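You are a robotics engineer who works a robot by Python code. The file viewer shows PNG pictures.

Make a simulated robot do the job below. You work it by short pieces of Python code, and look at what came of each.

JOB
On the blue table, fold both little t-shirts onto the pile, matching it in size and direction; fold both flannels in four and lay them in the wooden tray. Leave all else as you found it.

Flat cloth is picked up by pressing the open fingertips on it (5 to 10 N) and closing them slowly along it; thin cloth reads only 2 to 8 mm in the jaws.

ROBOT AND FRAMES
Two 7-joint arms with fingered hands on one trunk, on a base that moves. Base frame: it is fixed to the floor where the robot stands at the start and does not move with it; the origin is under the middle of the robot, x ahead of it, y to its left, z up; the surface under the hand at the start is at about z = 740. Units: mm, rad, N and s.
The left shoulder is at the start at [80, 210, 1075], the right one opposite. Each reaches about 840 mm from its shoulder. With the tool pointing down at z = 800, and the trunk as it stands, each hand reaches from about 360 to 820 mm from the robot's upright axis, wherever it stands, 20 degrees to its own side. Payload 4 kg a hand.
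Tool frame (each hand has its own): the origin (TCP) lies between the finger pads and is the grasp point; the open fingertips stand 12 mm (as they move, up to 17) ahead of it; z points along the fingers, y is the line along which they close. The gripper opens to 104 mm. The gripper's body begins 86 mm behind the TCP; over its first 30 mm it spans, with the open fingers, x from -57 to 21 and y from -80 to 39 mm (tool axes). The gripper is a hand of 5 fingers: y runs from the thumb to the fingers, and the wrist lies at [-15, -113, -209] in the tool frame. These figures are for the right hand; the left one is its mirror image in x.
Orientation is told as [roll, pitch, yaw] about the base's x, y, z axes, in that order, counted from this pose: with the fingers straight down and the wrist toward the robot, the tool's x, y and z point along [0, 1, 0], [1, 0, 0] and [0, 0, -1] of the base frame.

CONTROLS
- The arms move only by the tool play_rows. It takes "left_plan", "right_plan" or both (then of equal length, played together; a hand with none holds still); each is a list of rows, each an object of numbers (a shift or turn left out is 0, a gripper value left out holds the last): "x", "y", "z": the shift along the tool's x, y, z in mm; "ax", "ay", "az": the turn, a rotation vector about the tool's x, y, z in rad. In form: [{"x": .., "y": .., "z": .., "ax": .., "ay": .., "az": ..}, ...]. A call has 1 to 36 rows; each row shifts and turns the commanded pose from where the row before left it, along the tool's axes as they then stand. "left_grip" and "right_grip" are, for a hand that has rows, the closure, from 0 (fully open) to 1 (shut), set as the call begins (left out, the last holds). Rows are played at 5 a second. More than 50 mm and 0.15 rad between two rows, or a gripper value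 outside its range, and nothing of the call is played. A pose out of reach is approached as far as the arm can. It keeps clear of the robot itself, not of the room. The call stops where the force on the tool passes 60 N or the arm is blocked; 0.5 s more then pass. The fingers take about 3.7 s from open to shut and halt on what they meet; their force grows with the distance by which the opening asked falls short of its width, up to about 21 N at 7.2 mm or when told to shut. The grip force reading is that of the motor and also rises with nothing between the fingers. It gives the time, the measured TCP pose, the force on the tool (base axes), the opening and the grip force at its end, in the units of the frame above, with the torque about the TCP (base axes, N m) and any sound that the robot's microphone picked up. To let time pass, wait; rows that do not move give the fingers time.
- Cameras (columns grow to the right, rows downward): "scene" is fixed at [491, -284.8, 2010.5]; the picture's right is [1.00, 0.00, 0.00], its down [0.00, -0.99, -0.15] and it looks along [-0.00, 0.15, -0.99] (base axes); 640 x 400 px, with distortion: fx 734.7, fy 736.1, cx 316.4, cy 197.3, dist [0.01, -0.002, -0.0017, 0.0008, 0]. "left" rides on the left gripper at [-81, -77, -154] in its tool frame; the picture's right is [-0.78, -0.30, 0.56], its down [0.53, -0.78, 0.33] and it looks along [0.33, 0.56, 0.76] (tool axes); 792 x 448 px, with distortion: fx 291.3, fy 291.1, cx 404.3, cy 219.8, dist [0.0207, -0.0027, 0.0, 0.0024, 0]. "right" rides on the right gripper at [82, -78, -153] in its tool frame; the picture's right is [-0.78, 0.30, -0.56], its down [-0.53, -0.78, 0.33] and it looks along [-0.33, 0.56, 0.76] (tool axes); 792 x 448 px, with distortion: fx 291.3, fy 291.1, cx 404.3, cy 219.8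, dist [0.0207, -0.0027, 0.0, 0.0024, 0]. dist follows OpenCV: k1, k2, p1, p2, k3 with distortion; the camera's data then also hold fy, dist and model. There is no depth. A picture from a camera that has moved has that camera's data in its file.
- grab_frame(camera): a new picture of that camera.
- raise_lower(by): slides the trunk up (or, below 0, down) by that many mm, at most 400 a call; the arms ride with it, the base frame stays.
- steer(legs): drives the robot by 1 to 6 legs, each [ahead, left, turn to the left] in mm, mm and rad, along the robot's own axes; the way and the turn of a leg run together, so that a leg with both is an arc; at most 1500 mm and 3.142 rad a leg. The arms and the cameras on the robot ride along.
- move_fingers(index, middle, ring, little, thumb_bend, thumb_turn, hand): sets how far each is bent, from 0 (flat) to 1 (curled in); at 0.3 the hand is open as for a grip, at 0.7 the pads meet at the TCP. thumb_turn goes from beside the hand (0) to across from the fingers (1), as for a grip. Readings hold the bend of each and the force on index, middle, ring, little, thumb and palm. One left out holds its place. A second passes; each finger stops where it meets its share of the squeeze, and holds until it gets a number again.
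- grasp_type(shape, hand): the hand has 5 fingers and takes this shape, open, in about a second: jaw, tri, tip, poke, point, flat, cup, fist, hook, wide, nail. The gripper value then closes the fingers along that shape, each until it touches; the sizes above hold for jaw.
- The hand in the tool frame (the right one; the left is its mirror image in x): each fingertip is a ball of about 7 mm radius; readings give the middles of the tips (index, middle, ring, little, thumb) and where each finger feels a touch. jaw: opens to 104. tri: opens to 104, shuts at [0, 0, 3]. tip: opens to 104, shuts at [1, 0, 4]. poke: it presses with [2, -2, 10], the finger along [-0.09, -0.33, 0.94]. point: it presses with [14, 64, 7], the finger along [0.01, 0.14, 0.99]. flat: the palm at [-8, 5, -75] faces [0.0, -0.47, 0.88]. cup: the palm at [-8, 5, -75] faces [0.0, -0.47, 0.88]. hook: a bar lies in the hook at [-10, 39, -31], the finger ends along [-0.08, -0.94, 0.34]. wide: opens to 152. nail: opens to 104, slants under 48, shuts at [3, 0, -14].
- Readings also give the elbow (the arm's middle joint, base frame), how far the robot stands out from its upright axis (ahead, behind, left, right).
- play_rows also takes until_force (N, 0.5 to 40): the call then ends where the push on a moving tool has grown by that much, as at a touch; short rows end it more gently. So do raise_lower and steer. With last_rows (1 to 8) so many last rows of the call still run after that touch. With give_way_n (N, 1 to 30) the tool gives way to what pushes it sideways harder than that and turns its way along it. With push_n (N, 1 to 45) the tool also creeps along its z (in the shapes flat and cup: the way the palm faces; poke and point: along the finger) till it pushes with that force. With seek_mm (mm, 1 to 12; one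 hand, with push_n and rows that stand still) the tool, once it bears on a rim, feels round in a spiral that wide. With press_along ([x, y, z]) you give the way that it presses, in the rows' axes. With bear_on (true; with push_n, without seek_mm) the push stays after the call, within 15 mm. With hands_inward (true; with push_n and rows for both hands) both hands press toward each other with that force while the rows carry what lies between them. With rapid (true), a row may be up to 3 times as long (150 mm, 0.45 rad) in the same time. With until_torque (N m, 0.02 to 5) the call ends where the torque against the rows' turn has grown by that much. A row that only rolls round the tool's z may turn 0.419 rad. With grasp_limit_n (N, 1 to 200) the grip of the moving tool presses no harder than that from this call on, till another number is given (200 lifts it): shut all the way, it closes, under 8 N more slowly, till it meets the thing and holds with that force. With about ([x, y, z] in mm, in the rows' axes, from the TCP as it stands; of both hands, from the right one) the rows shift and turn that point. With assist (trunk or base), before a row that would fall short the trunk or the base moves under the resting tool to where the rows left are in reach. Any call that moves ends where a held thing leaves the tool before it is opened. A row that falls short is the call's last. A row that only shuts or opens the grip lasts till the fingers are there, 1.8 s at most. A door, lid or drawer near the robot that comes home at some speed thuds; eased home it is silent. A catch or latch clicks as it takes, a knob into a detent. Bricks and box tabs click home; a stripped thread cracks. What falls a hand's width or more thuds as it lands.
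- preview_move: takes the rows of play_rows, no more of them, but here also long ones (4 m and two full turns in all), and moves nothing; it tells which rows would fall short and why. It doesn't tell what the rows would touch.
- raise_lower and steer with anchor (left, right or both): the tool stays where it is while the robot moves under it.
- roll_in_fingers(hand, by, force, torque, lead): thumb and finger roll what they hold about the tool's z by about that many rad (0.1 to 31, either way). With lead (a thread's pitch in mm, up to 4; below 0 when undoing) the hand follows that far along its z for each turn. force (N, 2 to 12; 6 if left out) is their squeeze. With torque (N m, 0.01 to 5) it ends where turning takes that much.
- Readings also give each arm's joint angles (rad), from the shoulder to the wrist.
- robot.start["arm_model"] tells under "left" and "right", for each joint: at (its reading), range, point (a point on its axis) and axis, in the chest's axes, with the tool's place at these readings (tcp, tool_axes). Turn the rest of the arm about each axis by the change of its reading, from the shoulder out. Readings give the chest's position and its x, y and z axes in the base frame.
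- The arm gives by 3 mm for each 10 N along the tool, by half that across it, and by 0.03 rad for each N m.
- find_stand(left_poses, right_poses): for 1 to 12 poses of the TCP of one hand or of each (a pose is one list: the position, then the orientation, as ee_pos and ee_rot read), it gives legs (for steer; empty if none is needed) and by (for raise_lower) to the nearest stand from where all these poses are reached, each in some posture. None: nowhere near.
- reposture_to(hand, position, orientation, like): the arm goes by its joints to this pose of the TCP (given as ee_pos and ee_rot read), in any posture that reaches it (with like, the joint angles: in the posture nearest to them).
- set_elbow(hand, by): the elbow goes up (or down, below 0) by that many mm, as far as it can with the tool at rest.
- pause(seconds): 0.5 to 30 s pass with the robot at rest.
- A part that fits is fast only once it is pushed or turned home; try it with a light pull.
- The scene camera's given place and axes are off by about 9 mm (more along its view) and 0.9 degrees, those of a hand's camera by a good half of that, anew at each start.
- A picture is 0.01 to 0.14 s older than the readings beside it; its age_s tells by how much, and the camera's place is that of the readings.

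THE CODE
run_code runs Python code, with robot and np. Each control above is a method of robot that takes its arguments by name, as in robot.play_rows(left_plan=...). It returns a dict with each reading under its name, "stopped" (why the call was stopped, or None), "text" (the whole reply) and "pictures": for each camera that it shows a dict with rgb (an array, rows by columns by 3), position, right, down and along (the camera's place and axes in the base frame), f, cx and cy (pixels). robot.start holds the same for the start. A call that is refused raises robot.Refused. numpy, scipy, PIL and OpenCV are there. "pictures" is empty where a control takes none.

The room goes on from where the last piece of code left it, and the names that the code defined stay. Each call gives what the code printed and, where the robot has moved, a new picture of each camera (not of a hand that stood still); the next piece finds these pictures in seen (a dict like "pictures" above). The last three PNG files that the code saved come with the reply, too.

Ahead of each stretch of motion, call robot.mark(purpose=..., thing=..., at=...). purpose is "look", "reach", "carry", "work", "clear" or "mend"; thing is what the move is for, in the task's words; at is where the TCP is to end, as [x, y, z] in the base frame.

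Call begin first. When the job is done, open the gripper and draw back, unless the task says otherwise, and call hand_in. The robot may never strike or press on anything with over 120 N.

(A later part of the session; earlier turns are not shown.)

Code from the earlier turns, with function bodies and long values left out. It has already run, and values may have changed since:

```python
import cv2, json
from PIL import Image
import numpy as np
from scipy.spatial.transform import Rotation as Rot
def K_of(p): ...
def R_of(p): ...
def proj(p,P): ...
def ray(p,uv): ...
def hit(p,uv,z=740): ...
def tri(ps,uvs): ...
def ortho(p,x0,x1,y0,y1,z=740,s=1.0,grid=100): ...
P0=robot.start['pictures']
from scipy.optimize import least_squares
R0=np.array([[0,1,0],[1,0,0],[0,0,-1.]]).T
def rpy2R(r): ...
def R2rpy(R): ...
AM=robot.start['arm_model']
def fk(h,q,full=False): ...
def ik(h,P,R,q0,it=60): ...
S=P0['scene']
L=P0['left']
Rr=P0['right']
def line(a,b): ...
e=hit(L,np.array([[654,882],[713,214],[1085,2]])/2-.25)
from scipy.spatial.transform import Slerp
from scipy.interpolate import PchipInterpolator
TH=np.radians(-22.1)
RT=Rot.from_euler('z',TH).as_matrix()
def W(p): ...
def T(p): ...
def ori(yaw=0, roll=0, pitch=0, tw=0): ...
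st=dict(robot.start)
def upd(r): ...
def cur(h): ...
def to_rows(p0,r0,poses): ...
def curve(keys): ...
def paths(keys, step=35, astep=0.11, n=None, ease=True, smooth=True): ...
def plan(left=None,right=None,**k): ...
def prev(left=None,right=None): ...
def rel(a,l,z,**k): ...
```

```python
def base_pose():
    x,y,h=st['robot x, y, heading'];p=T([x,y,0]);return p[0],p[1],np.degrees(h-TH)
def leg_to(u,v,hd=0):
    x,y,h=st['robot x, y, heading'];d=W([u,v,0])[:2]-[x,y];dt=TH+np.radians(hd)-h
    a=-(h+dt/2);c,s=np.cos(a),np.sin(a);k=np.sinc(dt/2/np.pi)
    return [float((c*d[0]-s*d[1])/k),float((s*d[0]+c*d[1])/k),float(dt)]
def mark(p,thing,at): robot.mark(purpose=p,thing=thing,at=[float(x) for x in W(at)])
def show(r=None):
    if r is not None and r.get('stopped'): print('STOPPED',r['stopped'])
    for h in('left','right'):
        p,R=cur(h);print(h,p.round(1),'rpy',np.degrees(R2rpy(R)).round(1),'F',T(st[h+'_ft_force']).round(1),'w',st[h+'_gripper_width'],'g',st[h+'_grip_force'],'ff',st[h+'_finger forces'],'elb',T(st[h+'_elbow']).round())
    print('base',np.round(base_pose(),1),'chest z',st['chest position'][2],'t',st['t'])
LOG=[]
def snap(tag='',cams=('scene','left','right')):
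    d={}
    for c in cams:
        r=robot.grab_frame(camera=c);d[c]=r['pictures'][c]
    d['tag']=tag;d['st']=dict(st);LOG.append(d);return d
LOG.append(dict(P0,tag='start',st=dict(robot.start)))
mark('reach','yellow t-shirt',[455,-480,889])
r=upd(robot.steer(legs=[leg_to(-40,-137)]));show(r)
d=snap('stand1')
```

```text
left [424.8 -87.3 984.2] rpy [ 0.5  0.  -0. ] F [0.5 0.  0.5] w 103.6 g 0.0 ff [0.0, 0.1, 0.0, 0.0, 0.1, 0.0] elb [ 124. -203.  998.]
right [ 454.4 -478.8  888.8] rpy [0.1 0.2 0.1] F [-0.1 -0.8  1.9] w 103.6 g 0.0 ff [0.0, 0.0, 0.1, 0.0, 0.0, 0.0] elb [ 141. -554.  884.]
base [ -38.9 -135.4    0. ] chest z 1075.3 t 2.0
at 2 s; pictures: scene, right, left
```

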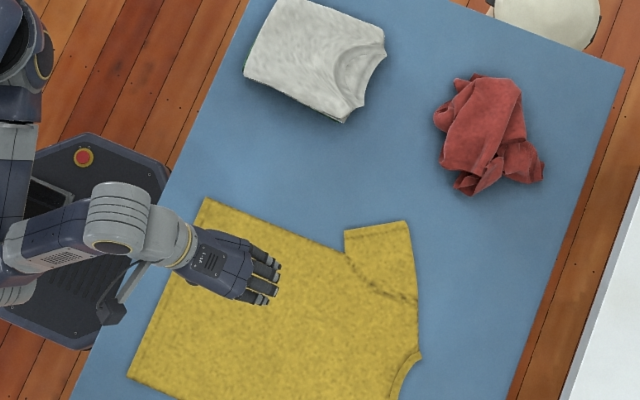

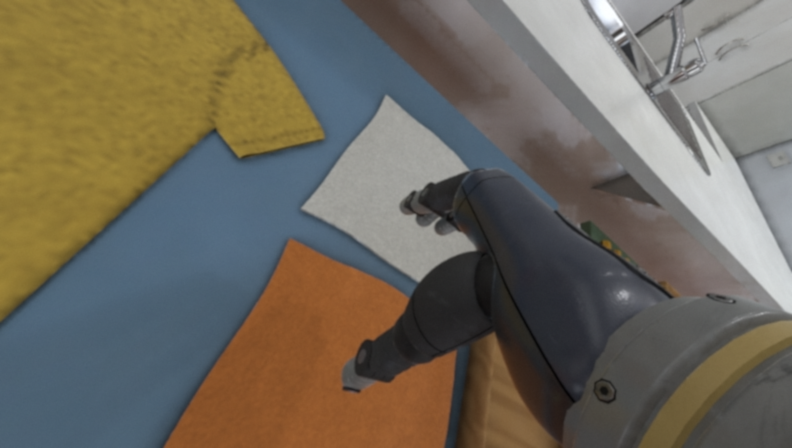

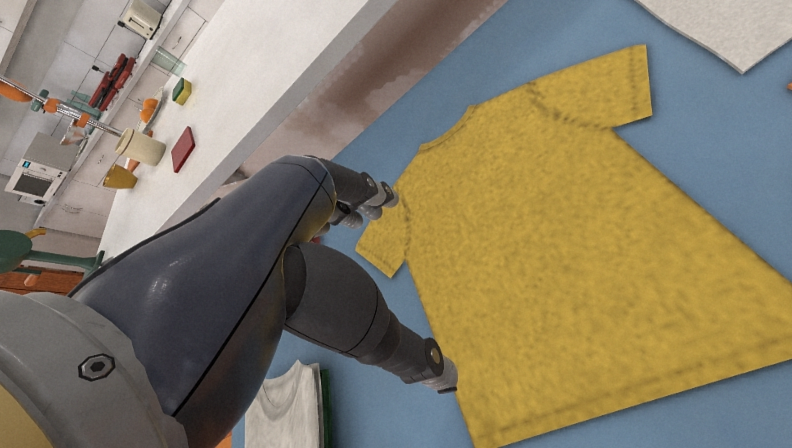

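```python
CAL={c:np.zeros(6) for c in('scene','left','right')}
def fix(p,c,cal=None):
    k=(cal or CAL)[c];R=R_of(p);U,_,Vt=np.linalg.svd(R);R=U@Vt
    q=dict(p);q['position']=np.array(p['position'])+k[:3]@R
    R2=Rot.from_rotvec(k[3:]).as_matrix().T@R
    q['right'],q['down'],q['along']=R2;return q
def tcam(p,c,cal=None):
    q=fix(p,c,cal)
    for k in('position','right','down','along'): q[k]=T(q[k])
    return q
def warp(p,us,vs,z):
    # top view: u up, v to the left
    V,U=np.meshgrid(vs,us);uv=proj(p,np.c_[U.ravel(),V.ravel(),np.full(U.size,z)]).astype(np.float32)
    return cv2.remap(p['rgb'],uv[:,0].reshape(U.shape),uv[:,1].reshape(U.shape),cv2.INTER_CUBIC)
def top(d,c,u0=200,u1=950,v0=-450,v1=560,z=743,s=1.0,grid=100,name=None,pts=()):
    p=tcam(d[c],c);im=warp(p,np.arange(u1,u0,-1/s),np.arange(v1,v0,-1/s),z)
    if grid:
        ov=im.copy()
        for u in range(int(np.ceil(u0/grid)*grid),u1,grid):
            r=int(round((u1-u)*s));cv2.line(ov,(0,r),(im.shape[1],r),(255,255,255),1)
        for v in range(int(np.ceil(v0/grid)*grid),v1,grid):
            r=int(round((v1-v)*s));cv2.line(ov,(r,0),(r,im.shape[0]),(255,255,255),1)
        im=cv2.addWeighted(im,.7,ov,.3,0)
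        for u in range(int(np.ceil(u0/grid)*grid),u1,grid): cv2.putText(im,str(u),(2,int((u1-u)*s)-2),0,.4,(255,255,255),1)
        for v in range(int(np.ceil(v0/grid)*grid),v1,grid): cv2.putText(im,str(v),(int((v1-v)*s)+2,12),0,.4,(255,255,255),1)
    for q in pts: cv2.circle(im,(int((v1-q[1])*s),int((u1-q[0])*s)),3,(255,0,255),-1)
    if name: Image.fromarray(im).save(name)
    return im
def blue(im):
    f=im.astype(np.float32)+1;b=(f[...,2]-f[...,0])/f.sum(2);return np.clip((b-0.0)/0.10,-.3,1).astype(np.float32)
def match(pa,pb,X,half=28,rng=22):
    a=blue(warp(pa,X[0]+np.arange(half,-half-.1,-1.),X[1]+np.arange(half,-half-.1,-1.),X[2]))
    H=half+rng;b=blue(warp(pb,X[0]+np.arange(H,-H-.1,-1.),X[1]+np.arange(H,-H-.1,-1.),X[2]))
    m=cv2.matchTemplate(cv2.GaussianBlur(b,(0,0),1.2),cv2.GaussianBlur(a,(0,0),1.2),cv2.TM_CCOEFF_NORMED);i,j=np.unravel_index(m.argmax(),m.shape)
    def sub(l,c,r): return 0.5*(l-r)/(l-2*c+r)
    di=sub(*m[i-1:i+2,j]) if 0<i<m.shape[0]-1 else 0;dj=sub(*m[i,j-1:j+2]) if 0<j<m.shape[1]-1 else 0
    return np.array([X[0]-(i+di-rng),X[1]-(j+dj-rng),X[2]]),m.max()
ims=[top(LOG[1],c,v0=-1000,v1=560,s=0.9) for c in('scene','left','right')]
Image.fromarray(np.vstack(ims[1:])).save('a.png')
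top(LOG[1],'scene',s=1.3,name='b.png');
```

```text
at 2 s; pictures: a.png, b.png
```

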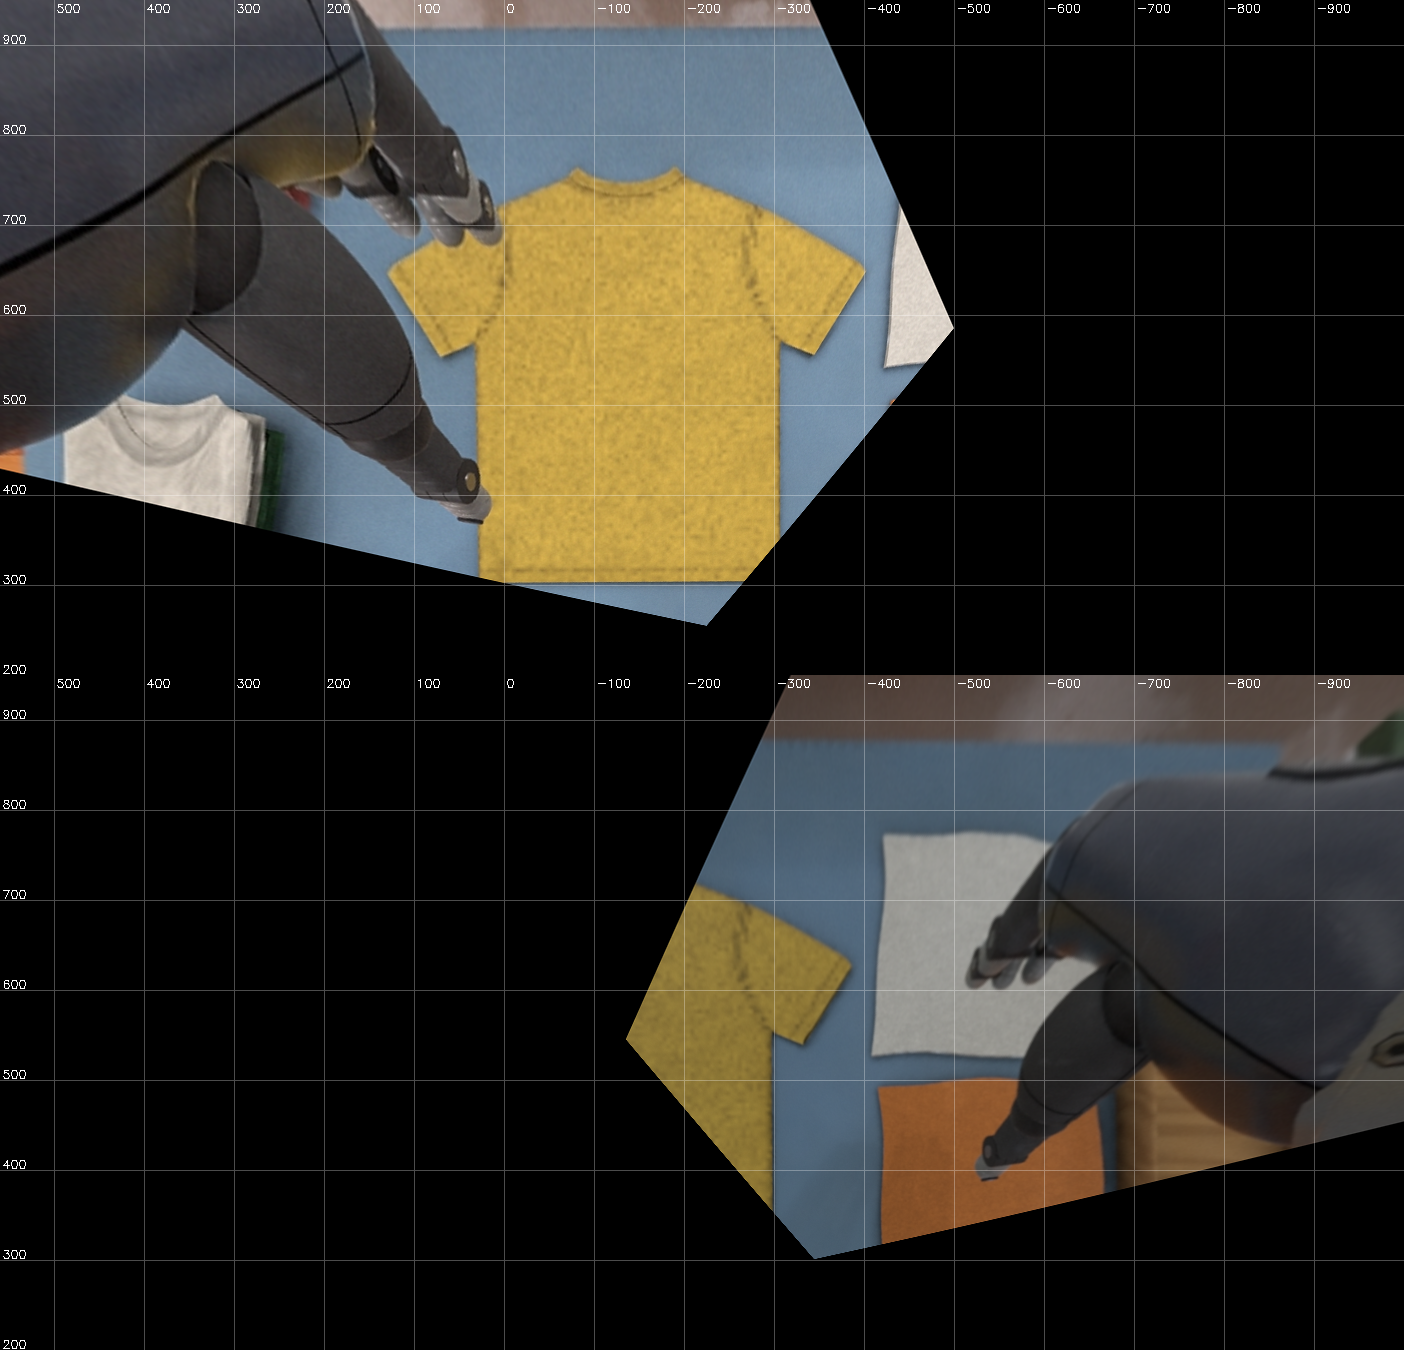

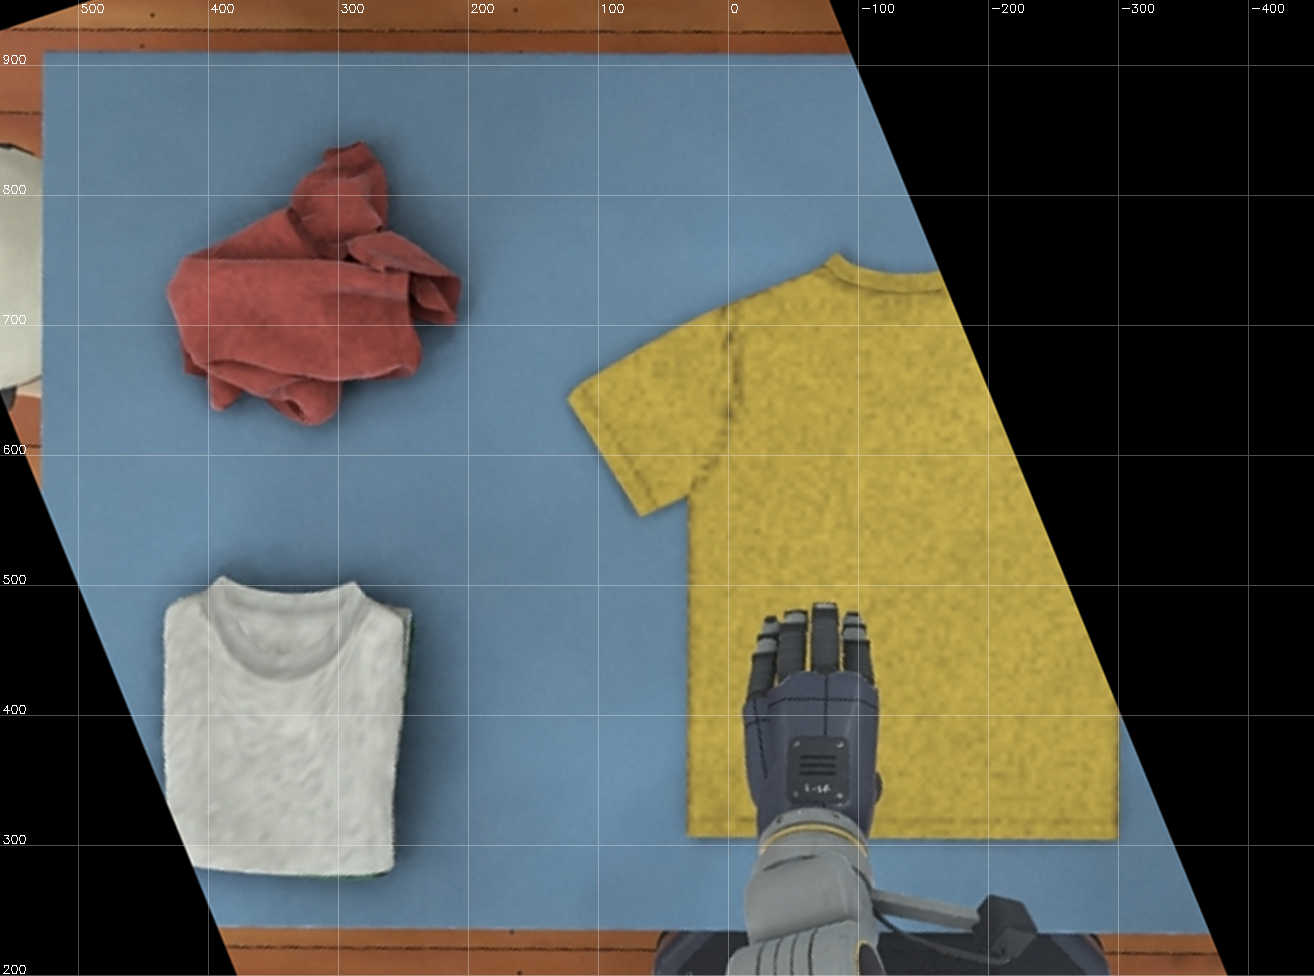

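```python
# landmarks: name -> (ref view, point in that view's top view, other views)
Z0=743
LM={'slL_top':((1,'scene'),(643,122),[(0,'left'),(0,'right'),(1,'left')]),
    'slL_low':((1,'scene'),(556,62),[(0,'left'),(0,'right'),(1,'left')]),
    'colL':((1,'scene'),(750,-85),[(0,'right'),(1,'left')]),
    'colR':((1,'left'),(760,-190),[]),
    'slR_top':((1,'left'),(648,-395),[(1,'right')]),
    'slR_low':((1,'left'),(560,-335),[(1,'right')]),
    'fl':((1,'left'),(545,-426),[(1,'right')]),
    'tabFL':((1,'scene'),(908,526),[(0,'left')]),
   }
OBS=[]
for n,(rv,X,oth) in LM.items():
    if not oth: continue
    pa=tcam(LOG[rv[0]][rv[1]],rv[1]);X=np.array([*X,Z0],float);OBS.append((n,rv,proj(pa,X)[0]))
    for v in oth:
        pb=tcam(LOG[v[0]][v[1]],v[1]);Y,sc=match(pa,pb,X,half=20,rng=32);print(n,v,(Y-X)[:2].round(1),round(sc,2))
        if sc>.8: OBS.append((n,v,proj(pb,Y)[0]))
TIPS={'left':{0:(460,197),1:(392,250),2:(320,284),4:(680,900)},'right':{0:(532,228),1:(598,272),2:(671,310),4:(320,903)}}
# table edges: points on far edge / side edges
def edgepts(v,axis,fixed,lo,hi):
    p=tcam(LOG[v[0]][v[1]],v[1]);out=[]
    for f in fixed:
        ts=np.arange(lo,hi,.5);im=warp(p,ts,f+np.arange(-6,7.),Z0) if axis==0 else warp(p,f+np.arange(-6,7.),ts,Z0).transpose(1,0,2)
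        b=cv2.GaussianBlur(blue(im).mean(1,keepdims=True),(1,0),sigmaX=0.1,sigmaY=3)[:,0];t=ts[np.abs(np.gradient(b)).argmax()]
        out.append(proj(p,[t,f,Z0] if axis==0 else [f,t,Z0])[0])
    return out
EDG=[]
for v,fx in(((1,'scene'),(450,200,-50)),((0,'left'),(450,300,150)),((1,'left'),(100,-100,-300)),((0,'right'),(220,50,-80)),((1,'right'),(-320,-550,-800))):
    for uv in edgepts(v,0,fx,860,950): EDG.append(('far',v,uv))
def ba(extra=None):
    names=sorted({o[0] for o in OBS});X0=[hit(tcam(LOG[o[1][0]][o[1][1]],o[1][1]),o[2],Z0)[0,:2] for n in names for o in [[o for o in OBS if o[0]==n][0]]]
    def res(x):
        cal={c:x[6*i:6*i+6]*np.r_[1,1,1,.001,.001,.001] for i,c in enumerate(('scene','left','right'))};z=x[18];r=[]
        for i,c in enumerate(cal): r+=list(cal[c]/(np.r_[6,6,10,.011,.011,.011]*(1 if c=='scene' else .7)))
        r.append((z-ZP[0])/ZP[1])
        for n,v,uv in OBS:
            k=names.index(n);r+=list((proj(tcam(LOG[v[0]][v[1]],v[1],cal),[x[21+2*k],x[22+2*k],z])[0]-uv)/.6)
        for n,v,uv in EDG:
            p=tcam(LOG[v[0]][v[1]],v[1],cal);X=hit(p,uv,z-2)[0];X2=X.copy();X2[0]=x[19]+x[20]*X[1]/1000
            r.append(np.sign(X[0]-X2[0])*np.linalg.norm(proj(p,X2)[0]-uv)/.6)
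        for h in TIPS:
            s0=LOG[0]['st'];Tp=np.array(s0[h+'_ee_pos'])+np.array(s0[h+'_fingertips'])@rpy2R(s0[h+'_ee_rot']).T
            for i,uv in TIPS[h].items(): r+=list((proj(fix(LOG[0][h],h,cal),Tp[i])[0]-(np.array(uv)+[1100,600]-1.5)/4)/(2 if i<4 else 4))
        return np.array(r)
    o=least_squares(res,np.r_[np.zeros(18),Z0,910,0,np.ravel(X0)],loss='soft_l1')
    for i,c in enumerate(('scene','left','right')): CAL[c]=o.x[6*i:6*i+6]*np.r_[1,1,1,.001,.001,.001];print(c,CAL[c][:3].round(1),np.degrees(CAL[c][3:]).round(2))
    print('z',o.x[18],'far',o.x[19:21],{n:o.x[21+2*k:23+2*k].round(1).tolist() for k,n in enumerate(names)});print(res(o.x).round(1))
ZP=(742,4)
ba()
```

```text
slL_top (0, 'left') [2.8 1.6] 1.0
slL_top (0, 'right') [-18.1   2.6] 1.0
slL_top (1, 'left') [4.7 6. ] 0.93
slL_low (0, 'left') [ 0.4 -0.4] 1.0
slL_low (0, 'right') [-15.1   3.4] 1.0
slL_low (1, 'left') [-0.8  3.1] 1.0
colL (0, 'right') [-20.1   8.2] 1.0
colL (1, 'left') [9.8 2. ] 1.0
slR_top (1, 'right') [-22.6  15.2] 1.0
slR_low (1, 'right') [-15.7  11.4] 1.0
fl (1, 'right') [-15.6  14.2] 1.0
tabFL (0, 'left') [ 7.1 17.8] 0.99
scene [ 0.5 -0.6 -1.1] [ 0.12 -0.2  -0.81]
left [-1.9  1.1  6.2] [-0.52  0.43  0.15]
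right [ 6.3 -1.9 -1.8] [0.34 1.01 0.19]
z 742.2325850580766 far [905.66341166 -11.24631874] {'colL': [748.3, -80.7], 'fl': [541.1, -419.1], 'slL_low': [551.6, 65.1], 'slL_top': [638.8, 126.2], 'slR_low': [556.0, -329.0], 'slR_top': [641.3, -387.3], 'tabFL': [897.4, 534.6]}
[  0.1  -0.1  -0.1   0.2  -0.3  -1.3  -0.5   0.3   0.9  -1.2   1.    0.3
   1.5  -0.5  -0.3   0.8   2.3   0.4   0.1   0.8   0.1   0.2   0.1   0.1
  -0.    0.4   1.3   0.1  -0.4  -0.   -0.2  -0.3   0.4  -0.2  -1.1  -0.1
   0.9   0.1  -0.6   0.3   1.1   0.    0.7   0.6  -0.1  -0.3  -0.1  -0.
   0.4   0.3  -0.1  -0.2  -0.6  -0.1  -0.2   0.1  -0.3   0.1   0.3   0.1
   0.3   0.1  -0.1  -0.2  -0.1  -0.7 -11.7   0.6  -0.3   1.4   0.1  -0.
   0.3   0.1  -0.   -1.   -0.5   0.2  -0.7  -0.2  -0.4  -0.   -0.3  -0.1
  -0.2   0.1   0.7   0.3]
at 2 s; pictures: none, as the robot has not moved
```

```python
EDG=[e for i,e in enumerate(EDG) if i!=3]
ba()
a=top(LOG[1],'scene',s=1.2,v0=-450,v1=560);b=top(LOG[1],'left',s=1.2,v0=-450,v1=560);c=top(LOG[1],'right',s=1.2,v0=-450,v1=560)
m=(a.sum(2)<200)[...,None]&(np.arange(a.shape[1])>700)[None,:,None]
Image.fromarray(cv2.addWeighted(a,.5,b,.5,0)).save('a.png')
S1=tcam(LOG[1]['scene'],'scene');L0=tcam(LOG[0]['left'],'left');L1=tcam(LOG[1]['left'],'left')
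for n,a,b,c in [('pile collar R',(910,266),(908,491),(299,361)),('pile collar L',(967,138),(793,508),None),('pile far R',(857,307),(970,514),(320,363)),('pile near R',(610,190),(986,876),None),('pile near L',(697,-5),(736,818),None)]:
    ps=[S1,L0]+([L1] if c else []);uv=[np.array(a)/2.5-.3,np.array(b)/2-.25]+([np.array(c)] if c else [])
    X,er=tri(ps,uv);print(n,X.round(),np.round(er,1))
top(LOG[1],'scene',s=3,u0=250,u1=550,v0=200,v1=500,z=768,grid=50,name='b.png');
im=LOG[1]['left']['rgb'][340:448,220:360];Image.fromarray(cv2.resize(im,None,fx=6,fy=6,interpolation=cv2.INTER_CUBIC)).save('c.png')
```

```text
scene [ 0.6 -0.6 -1.2] [ 0.12 -0.2  -0.82]
left [-1.9  1.1  6.1] [-0.5   0.41  0.15]
right [ 6.2 -1.9 -1.9] [0.35 1.04 0.19]
z 742.2775905253171 far [905.8226145  -11.70768533] {'colL': [748.4, -80.7], 'fl': [541.1, -419.2], 'slL_low': [551.7, 65.1], 'slL_top': [638.9, 126.2], 'slR_low': [556.0, -329.0], 'slR_top': [641.4, -387.3], 'tabFL': [897.4, 534.7]}
[  0.1  -0.1  -0.1   0.2  -0.3  -1.3  -0.4   0.3   0.9  -1.1   0.9   0.3
   1.5  -0.4  -0.3   0.8   2.4   0.4   0.1   0.8   0.1   0.2   0.1   0.1
  -0.    0.4   1.3   0.1  -0.5  -0.   -0.2  -0.3   0.4  -0.2  -1.1  -0.2
   0.9   0.1  -0.7   0.3   1.1   0.    0.7   0.6  -0.1  -0.3  -0.1  -0.
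   0.4   0.3  -0.1  -0.2  -0.6  -0.1  -0.2   0.1  -0.2   0.2   0.4   0.
   0.2  -0.1  -0.2  -0.1  -0.8 -11.6   0.7  -0.3   1.4   0.1  -0.1   0.2
   0.1  -0.   -1.   -0.5   0.2  -0.7  -0.2  -0.4   0.   -0.3  -0.1  -0.2
   0.1   0.7   0.3]
pile collar R [496. 283. 766.] [1.  1.1 1.6]
pile collar L [499. 383. 768.] [0. 0.]
pile far R [475. 243. 759.] [0.7 1.5 0.6]
pile near R [287. 243. 794.] [0.6 1.4]
pile near L [293. 389. 812.] [1.2 2.1]
at 2 s; pictures: a.png, b.png, c.png
```

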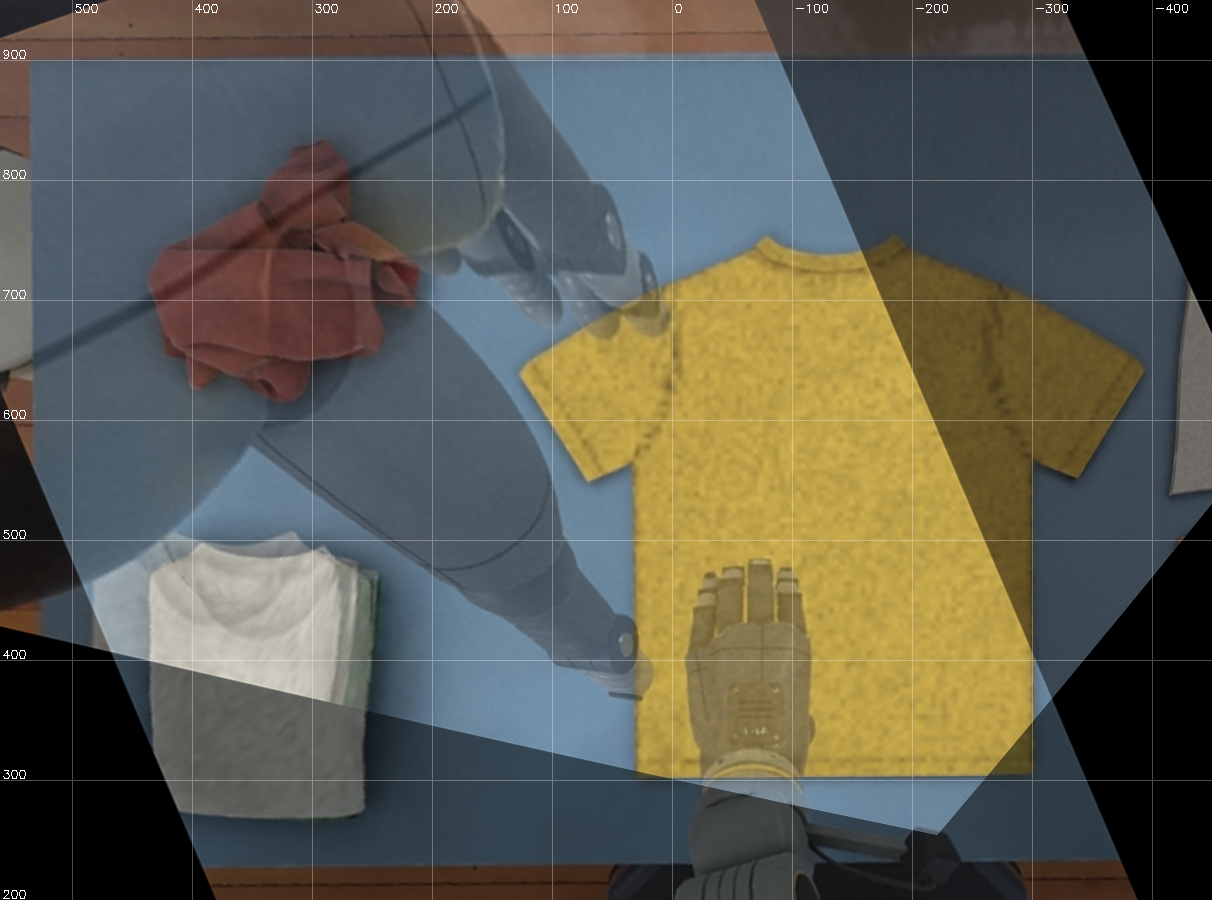

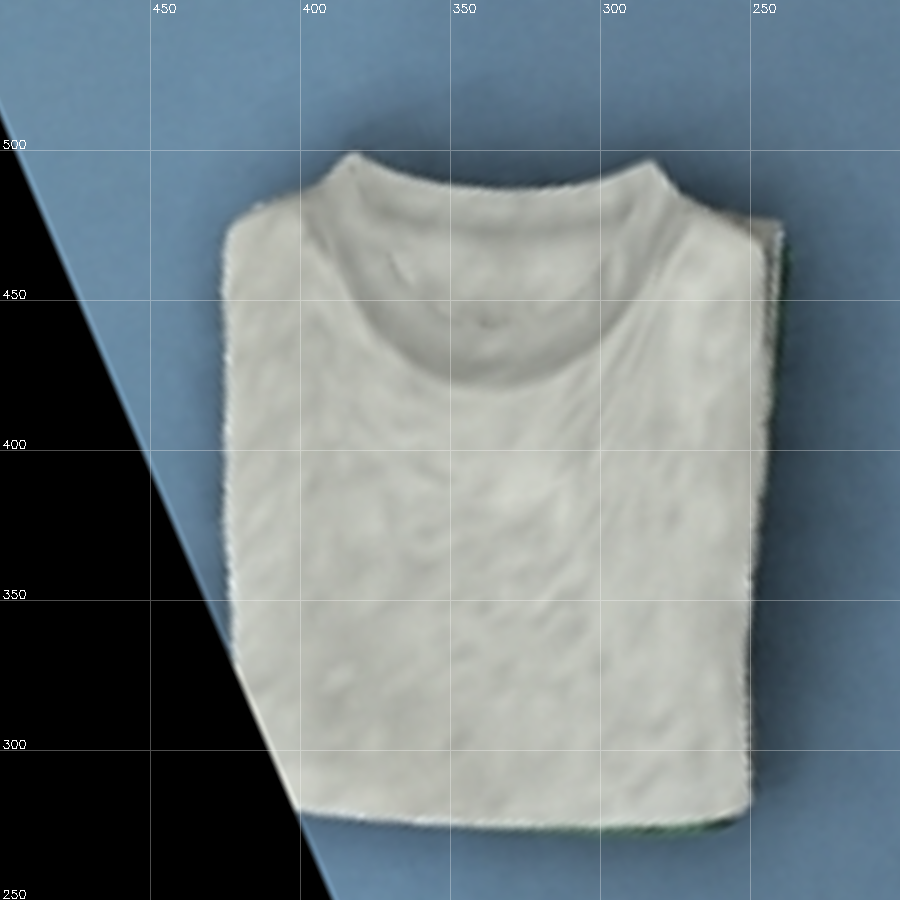

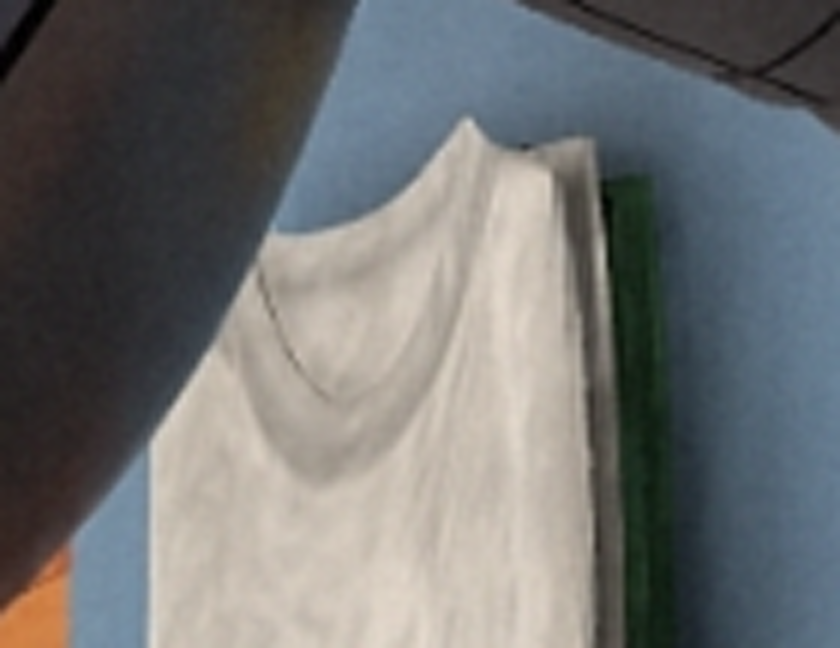

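```python
def chest():
    return T(st['chest position']),RT.T@np.array(st['chest axes']).T
QN=[0.9,0.9,-0.7,1.6,0.7,-1.6,0.15]
def ikT(h,p,R,q0=None,base=None):
    if base is None: c,A=chest()
    else: c=np.array([base[0]+2.4,base[1],base[3] if len(base)>3 else 1075.3]);A=Rot.from_euler('z',np.radians(base[2])).as_matrix()
    q,e1,e2=ik(h,A.T@(np.array(p,float)-c),A.T@R,QN if q0 is None else q0)
    pts=fk(h,q,True)[2]@A.T+c
    return q,e1,e2,pts
for h,p,R in[('left',[622,72,840],ori()),('left',[622,72,755],ori()),('left',[622,-160,760],ori()),('right',[348,14,755],ori(10)),('right',[348,-102,760],ori(10))]:
    q,e1,e2,pts=ikT(h,p,R);print(h,q.round(2),round(e1,1),round(e2,3),pts[3].round(),pts[5].round())
def repost(h,p,R,like=None):
    q=ikT(h,p,R)[0] if like is None else like
    return upd(robot.reposture_to(hand=h,position=[float(x) for x in W(p)],orientation=[float(x) for x in R2rpy(RT@R)],like=[float(x) for x in q]))
mark('reach','yellow t-shirt',[622,72,850])
r=repost('left',[622,72,850],ori());show(r);print(st['left_joint angles'])
```

```text
left [ 0.51  1.11 -0.94  1.22  0.62 -1.33  0.41] 0.0 0.0 [264. 217. 933.] [ 509.   87. 1049.]
left [ 0.48  0.93 -0.9   1.15  0.48 -1.17  0.36] 0.0 0.0 [240. 196. 886.] [509.  87. 964.]
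left [-0.09  1.08 -0.92  0.86  0.33 -1.2   0.81] 0.0 0.0 [300.  67. 924.] [ 509. -145.  969.]
right [-0.31  0.77 -1.09  1.57  0.08 -1.7   1.2 ] 0.0 0.0 [ 238. -300.  854.] [239. -20. 964.]
right [ 0.1   0.47 -1.12  1.93 -0.07 -1.72  0.87] 0.0 0.0 [ 165. -376.  804.] [ 239. -136.  969.]
left [622.3  72.  850.5] rpy [-0.   0.1 -0.2] F [ 1.7 -0.3  0.6] w 103.6 g 0.0 ff [0.0, 0.0, 0.0, 0.1, 0.0, 0.0] elb [265. 213. 933.]
right [ 454.6 -477.7  889.1] rpy [0.  0.2 0.1] F [-0.3 -1.1  1.3] w 103.6 g 0.1 ff [0.1, 0.1, 0.0, 0.0, 0.0, 0.1] elb [ 139. -553.  884.]
base [ -38.9 -135.5    0.2] chest z 1076.3 t 6.5
[0.494, 1.114, -0.888, 1.236, 0.604, -1.374, 0.396]
at 6 s; pictures: scene, left
```

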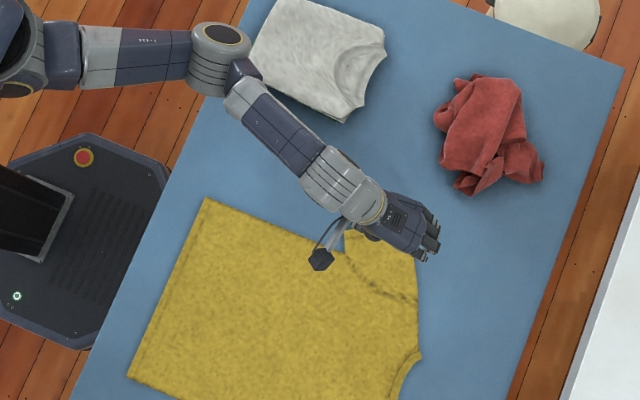

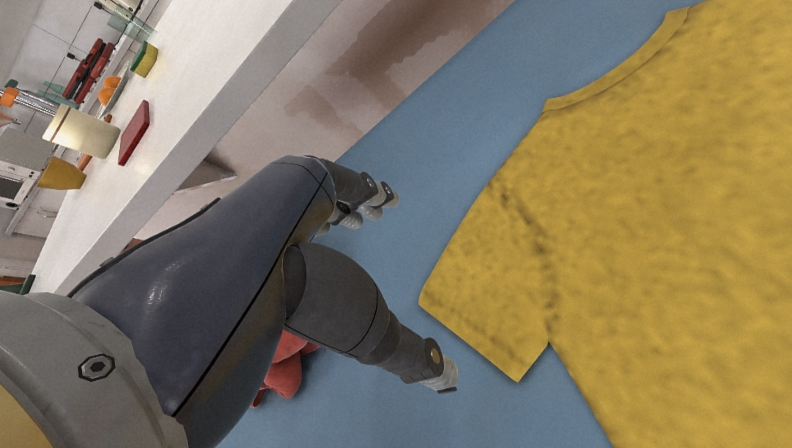

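```python
def arc(p0,p1,h,n=6,R0_=None,R1_=None):
    p0=np.array(p0,float);p1=np.array(p1,float);out=[]
    sl=Slerp([0,1],Rot.from_matrix([R0_,R1_]))
    for k in range(1,n+1):
        a=np.pi*k/n;s=(1-np.cos(a))/2;p=p0+(p1-p0)*s;p[2]+=h*np.sin(a);out.append((p,sl(k/n).as_matrix()))
    return out
for yw in(10,25,40):
    Lk=[([622,72,850],ori()),([622,72,850],ori()),([622,72,755],ori())]+arc([622,72,755],[610,-160,765],95,6,ori(),ori())
    Rk=[([400,-200,850],ori(yw)),([348,14,800],ori(yw)),([348,14,755],ori(yw))]+arc([348,14,755],[358,-102,765],50,6,ori(yw),ori(yw))
    print(yw,prev(Lk,Rk))
```

```text
10 every row is in reach
left fingertips at the last pose, as now bent (base frame): [[557.0, -405.0, 762.0], [564.0, -390.0, 761.0], [572.0, -374.0, 765.0], [574.0, -359.0, 784.0], [451.0, -356.0, 762.0]]
right fingertips at the last pose, as now bent (base frame): [[351.0, -235.0, 763.0], [348.0, -252.0, 762.0], [345.0, -268.0, 766.0], [340.0, -283.0, 785.0], [235.0, -216.0, 764.0]]
25 every row is in reach
left fingertips at the last pose, as now bent (base frame): [[557.0, -405.0, 762.0], [564.0, -390.0, 761.0], [572.0, -374.0, 765.0], [574.0, -359.0, 784.0], [451.0, -356.0, 762.0]]
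right fingertips at the last pose, as now bent (base frame): [[351.0, -220.0, 763.0], [352.0, -236.0, 762.0], [353.0, -253.0, 766.0], [352.0, -268.0, 785.0], [234.0, -231.0, 764.0]]
40 every row is in reach
left fingertips at the last pose, as now bent (base frame): [[557.0, -405.0, 762.0], [564.0, -390.0, 761.0], [572.0, -374.0, 765.0], [574.0, -359.0, 784.0], [451.0, -356.0, 762.0]]
right fingertips at the last pose, as now bent (base frame): [[346.0, -205.0, 763.0], [353.0, -221.0, 762.0], [358.0, -237.0, 766.0], [360.0, -252.0, 785.0], [237.0, -246.0, 764.0]]
at 6 s; pictures: scene
```

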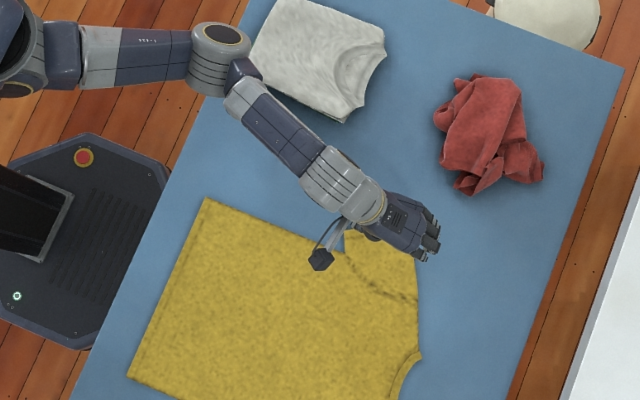

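```python
def go(left=None,right=None,lg=None,rg=None,tail=0,kw={},**k):
    a=plan(left,right,**k)
    for h in a: a[h]=a[h]+[{}]*tail
    n=len(next(iter(a.values())));r=None
    for i in range(0,n,36):
        b={h:v[i:i+36] for h,v in a.items()}
        if lg is not None: b['left_grip']=lg
        if rg is not None: b['right_grip']=rg
        r=upd(robot.play_rows(**b,**kw))
        if r['stopped']: print('STOPPED',r['stopped']);break
    t=r['text']
    for ln in t.split('\n'):
        if 'short' in ln or 'sound' in ln or 'heard' in ln: print('!!',ln)
    return r
def tips(h):
    p,R=cur(h);return p+np.array(st[h+'_fingertips'])@R.T
mark('reach','yellow t-shirt',[341,8,768])
r=go(left=[([622,72,830],ori()),([622,72,800],ori()),([622,72,768],ori())],right=[([370,-150,850],ori(15)),([342,0,805],ori(20)),([341,8,768],ori(20))],lg=.65,rg=.65,step=42)
show(r);print(r['text']);print(tips('left').round(),tips('right').round())
d=snap('hover1')
```

```text
left [622.3  72.2 767.8] rpy [0.  0.2 0.3] F [-0.4 -0.7  0.4] w 35.1 g 0.1 ff [0.0, 0.0, 0.0, 0.0, 0.0, 0.0] elb [244. 205. 895.]
right [341.1   8.4 769.1] rpy [ 0.1  0.1 20. ] F [ 0.3 -1.2  0.1] w 35.1 g 0.0 ff [0.0, 0.0, 0.0, 0.0, 0.0, 0.0] elb [ 262. -325.  873.]
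base [ -38.9 -135.5    0.2] chest z 1075.0 t 10.9
t: 10.9
left_ee_pos: [603.7, -167.2, 767.8]
left_ee_rot: [0.0, 0.004, -0.38]
left_ft_force: [-0.6, -0.5, 0.4]
left_wrist_torque: [-0.03, -0.04, 0.05]
left_gripper_width: 35.1
left_grip_force: 0.1
left_shape: jaw
left_bend: [0.56, 0.56, 0.56, 0.56, 0.57, 1.0]
left_finger forces: [0.0, 0.0, 0.0, 0.0, 0.0, 0.0]
left_fingertips: [[-5.9, 25.5, 4.1], [10.7, 25.1, 4.3], [26.6, 26.1, 0.0], [42.4, 27.9, -12.9], [0.1, -26.3, 3.3]]
left_joint angles: [0.499, 0.965, -0.937, 1.182, 0.51, -1.208, 0.396]
left_elbow: [303.0, 98.0, 895.0]
right_ee_pos: [319.2, -120.5, 769.1]
right_ee_rot: [0.002, 0.002, -0.037]
right_ft_force: [-0.2, -1.2, 0.1]
right_wrist_torque: [0.15, -0.07, 0.1]
right_gripper_width: 35.1
right_grip_force: 0.0
right_shape: jaw
right_bend: [0.56, 0.56, 0.56, 0.56, 0.57, 1.0]
right_finger forces: [0.0, 0.0, 0.0, 0.0, 0.0, 0.0]
right_fingertips: [[5.6, 25.0, 3.8], [-10.9, 25.3, 3.9], [-27.2, 25.9, 0.2], [-42.3, 28.4, -12.5], [-0.3, -26.2, 3.7]]
right_joint angles: [-0.173, 0.853, -1.243, 1.679, 0.237, -1.642, 1.134]
right_elbow: [120.0, -400.0, 872.9]
left joints allow a turn about the tool's z of: [1.396, -1.571]
right joints allow a turn about the tool's z of: [0.698, -2.793]
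trunk travel left (down, up): [-450.0, 390.0]
robot x, y, heading: [-87.0, -110.9, -0.383]
stands out: [720.0, 270.0, 410.0, 280.0]
chest position: [-84.1, -110.2, 1075.0]
chest axes: [[0.9262, -0.377, -0.0029], [0.377, 0.9262, -0.0009], [0.003, -0.0003, 1.0]]
[[648.  66. 764.]
 [647.  83. 763.]
 [648.  99. 768.]
 [650. 115. 781.]
 [596.  72. 765.]] [[363.  22. 765.]
 [369.   7. 765.]
 [375.  -8. 769.]
 [382. -22. 781.]
 [317.  -1. 765.]]
at 11 s; pictures: scene, right, left
```

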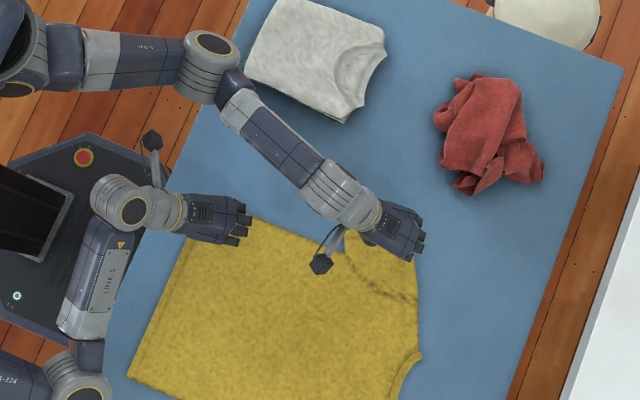

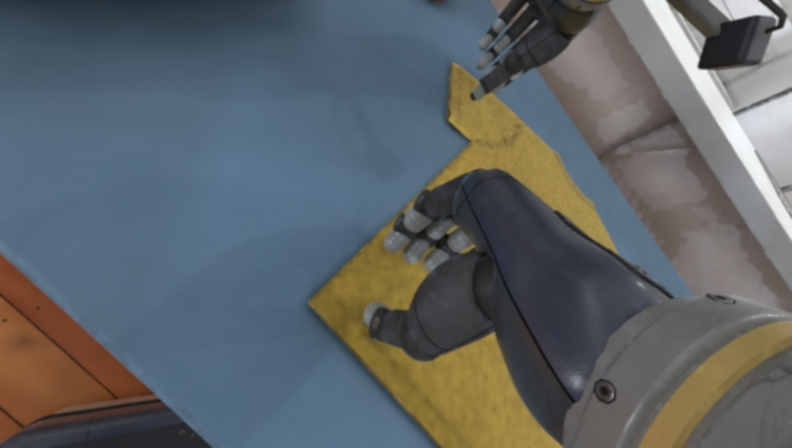

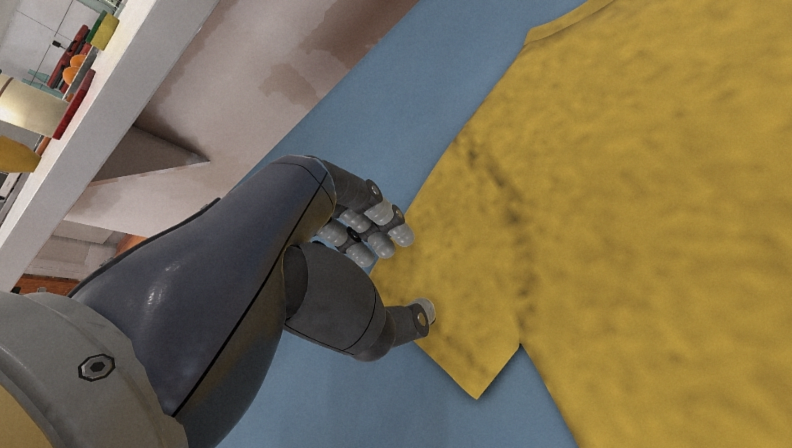

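```python
def still(n,hs,**kw):
    a={h+'_plan':[{}]*n for h in hs};r=upd(robot.play_rows(**a,**kw))
    if r['stopped']: print('STOPPED',r['stopped'])
    return r
def dz(h,z): p,R=cur(h);return [([p[0],p[1],z],R)]
B=('left','right')
r=go(left=dz('left',755),right=dz('right',755),n=2)
show(r)
r=still(5,B,push_n=7);show(r)
print([l for l in r['text'].split('\n') if 'touch' in l or 'push' in l or 'mean' in l])
```

```text
left [622.3  71.6 755.3] rpy [0.  0.2 0.3] F [-0.3 -0.4  0.9] w 35.1 g 0.0 ff [0.0, 0.0, 0.0, 0.0, 0.0, 0.0] elb [241. 202. 890.]
right [340.6   8.  755.1] rpy [ 0.1  0.1 19.9] F [-1.  -2.1  1.2] w 35.1 g 0.1 ff [0.0, 0.0, 0.1, 0.0, 0.0, 0.0] elb [ 256. -329.  867.]
base [ -38.9 -135.5    0.2] chest z 1075.0 t 11.8
left [622.7  71.6 751.9] rpy [-0.1 -0.4  0.2] F [-0.9  0.5  7.4] w 36.6 g 0.1 ff [0.0, 0.1, 0.0, 0.1, 0.0, 0.1] elb [239. 202. 887.]
right [340.8   8.4 753.2] rpy [ 0.2 -0.1 20. ] F [-1.5 -2.   8. ] w 36.3 g 0.1 ff [0.1, 0.0, 0.0, 0.0, 0.0, 0.0] elb [ 256. -330.  866.]
base [ -38.9 -135.5    0.2] chest z 1075.1 t 13.3
['left_mean force: [-0.49, 0.36, 5.33]', 'right_mean force: [-1.8, -1.31, 5.13]']
at 13 s; pictures: scene, right, left
```

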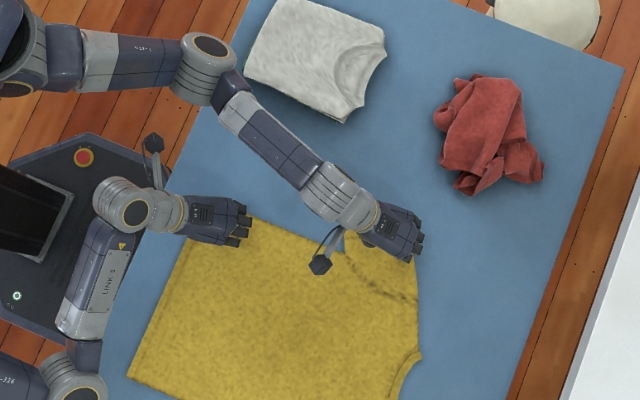

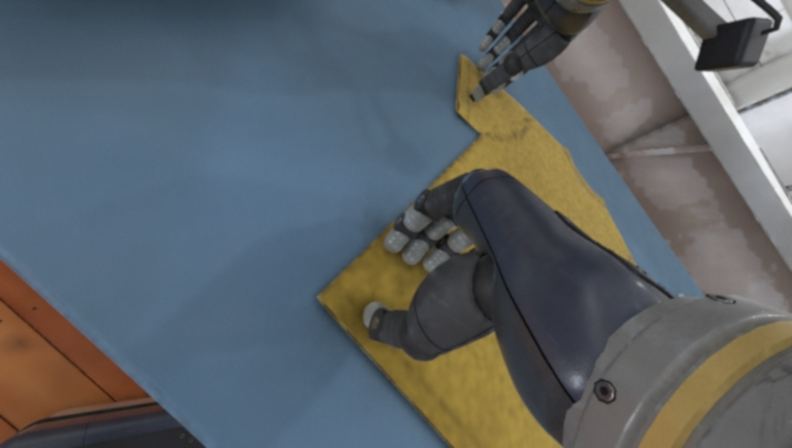

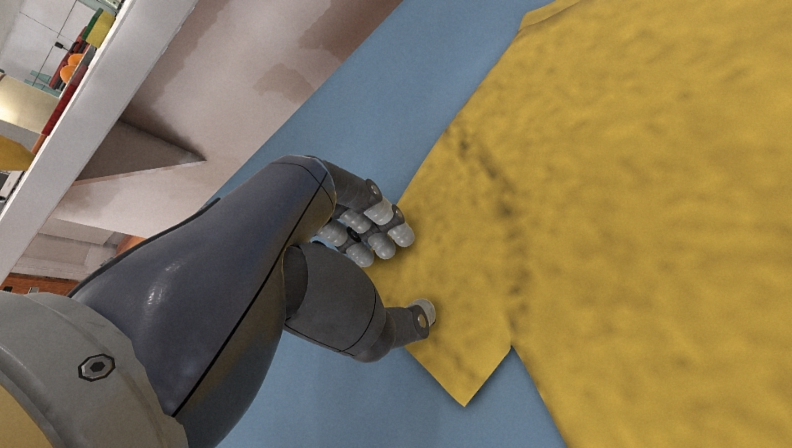

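```python
def shift_rows(h,d,n,tail=0):
    p,R=cur(h);v=R.T@np.array(d,float)/n
    return [dict(x=float(v[0]),y=float(v[1]),z=float(v[2]))]*n+[{}]*tail
r=upd(robot.play_rows(left_plan=shift_rows('left',[-8,0,0],6,3),right_plan=shift_rows('right',[8,0,0],6,3),left_grip=1,right_grip=1,push_n=7));show(r)
print(st['left_fingertips'],st['right_fingertips'])
d=snap('pinch1')
def crop(d,name='a.png',k=3):
    a=d['left']['rgb'][150:400,280:560];b=d['right']['rgb'][150:400,250:530]
    Image.fromarray(cv2.resize(np.hstack([a,b]),None,fx=k,fy=k,interpolation=cv2.INTER_CUBIC)).save(name)
crop(d)
```

```text
left [614.8  71.7 752.2] rpy [-0.1 -0.3  0.2] F [-0.4  1.5  8.6] w 0.0 g 20.5 ff [0.0, 0.0, 0.0, 0.1, 0.1, 0.0] elb [233. 204. 883.]
right [348.7   8.  753.5] rpy [ 0.2  0.  20. ] F [-1.3  0.8  5.8] w 0.0 g 20.5 ff [0.0, 0.1, 0.0, 0.0, 0.0, 0.0] elb [ 257. -331.  867.]
base [ -38.9 -135.5    0.2] chest z 1075.1 t 15.6
[[-7.8, 4.2, 5.0], [10.6, 3.3, 3.9], [27.0, 0.4, 0.5], [42.8, 3.2, -11.8], [0.1, -8.7, 2.3]] [[4.7, 2.3, 3.7], [-10.8, 3.0, 4.6], [-27.2, -0.7, 1.2], [-42.1, 2.2, -12.4], [0.1, -10.7, 2.6]]
at 16 s; pictures: scene, right, left, a.png
```

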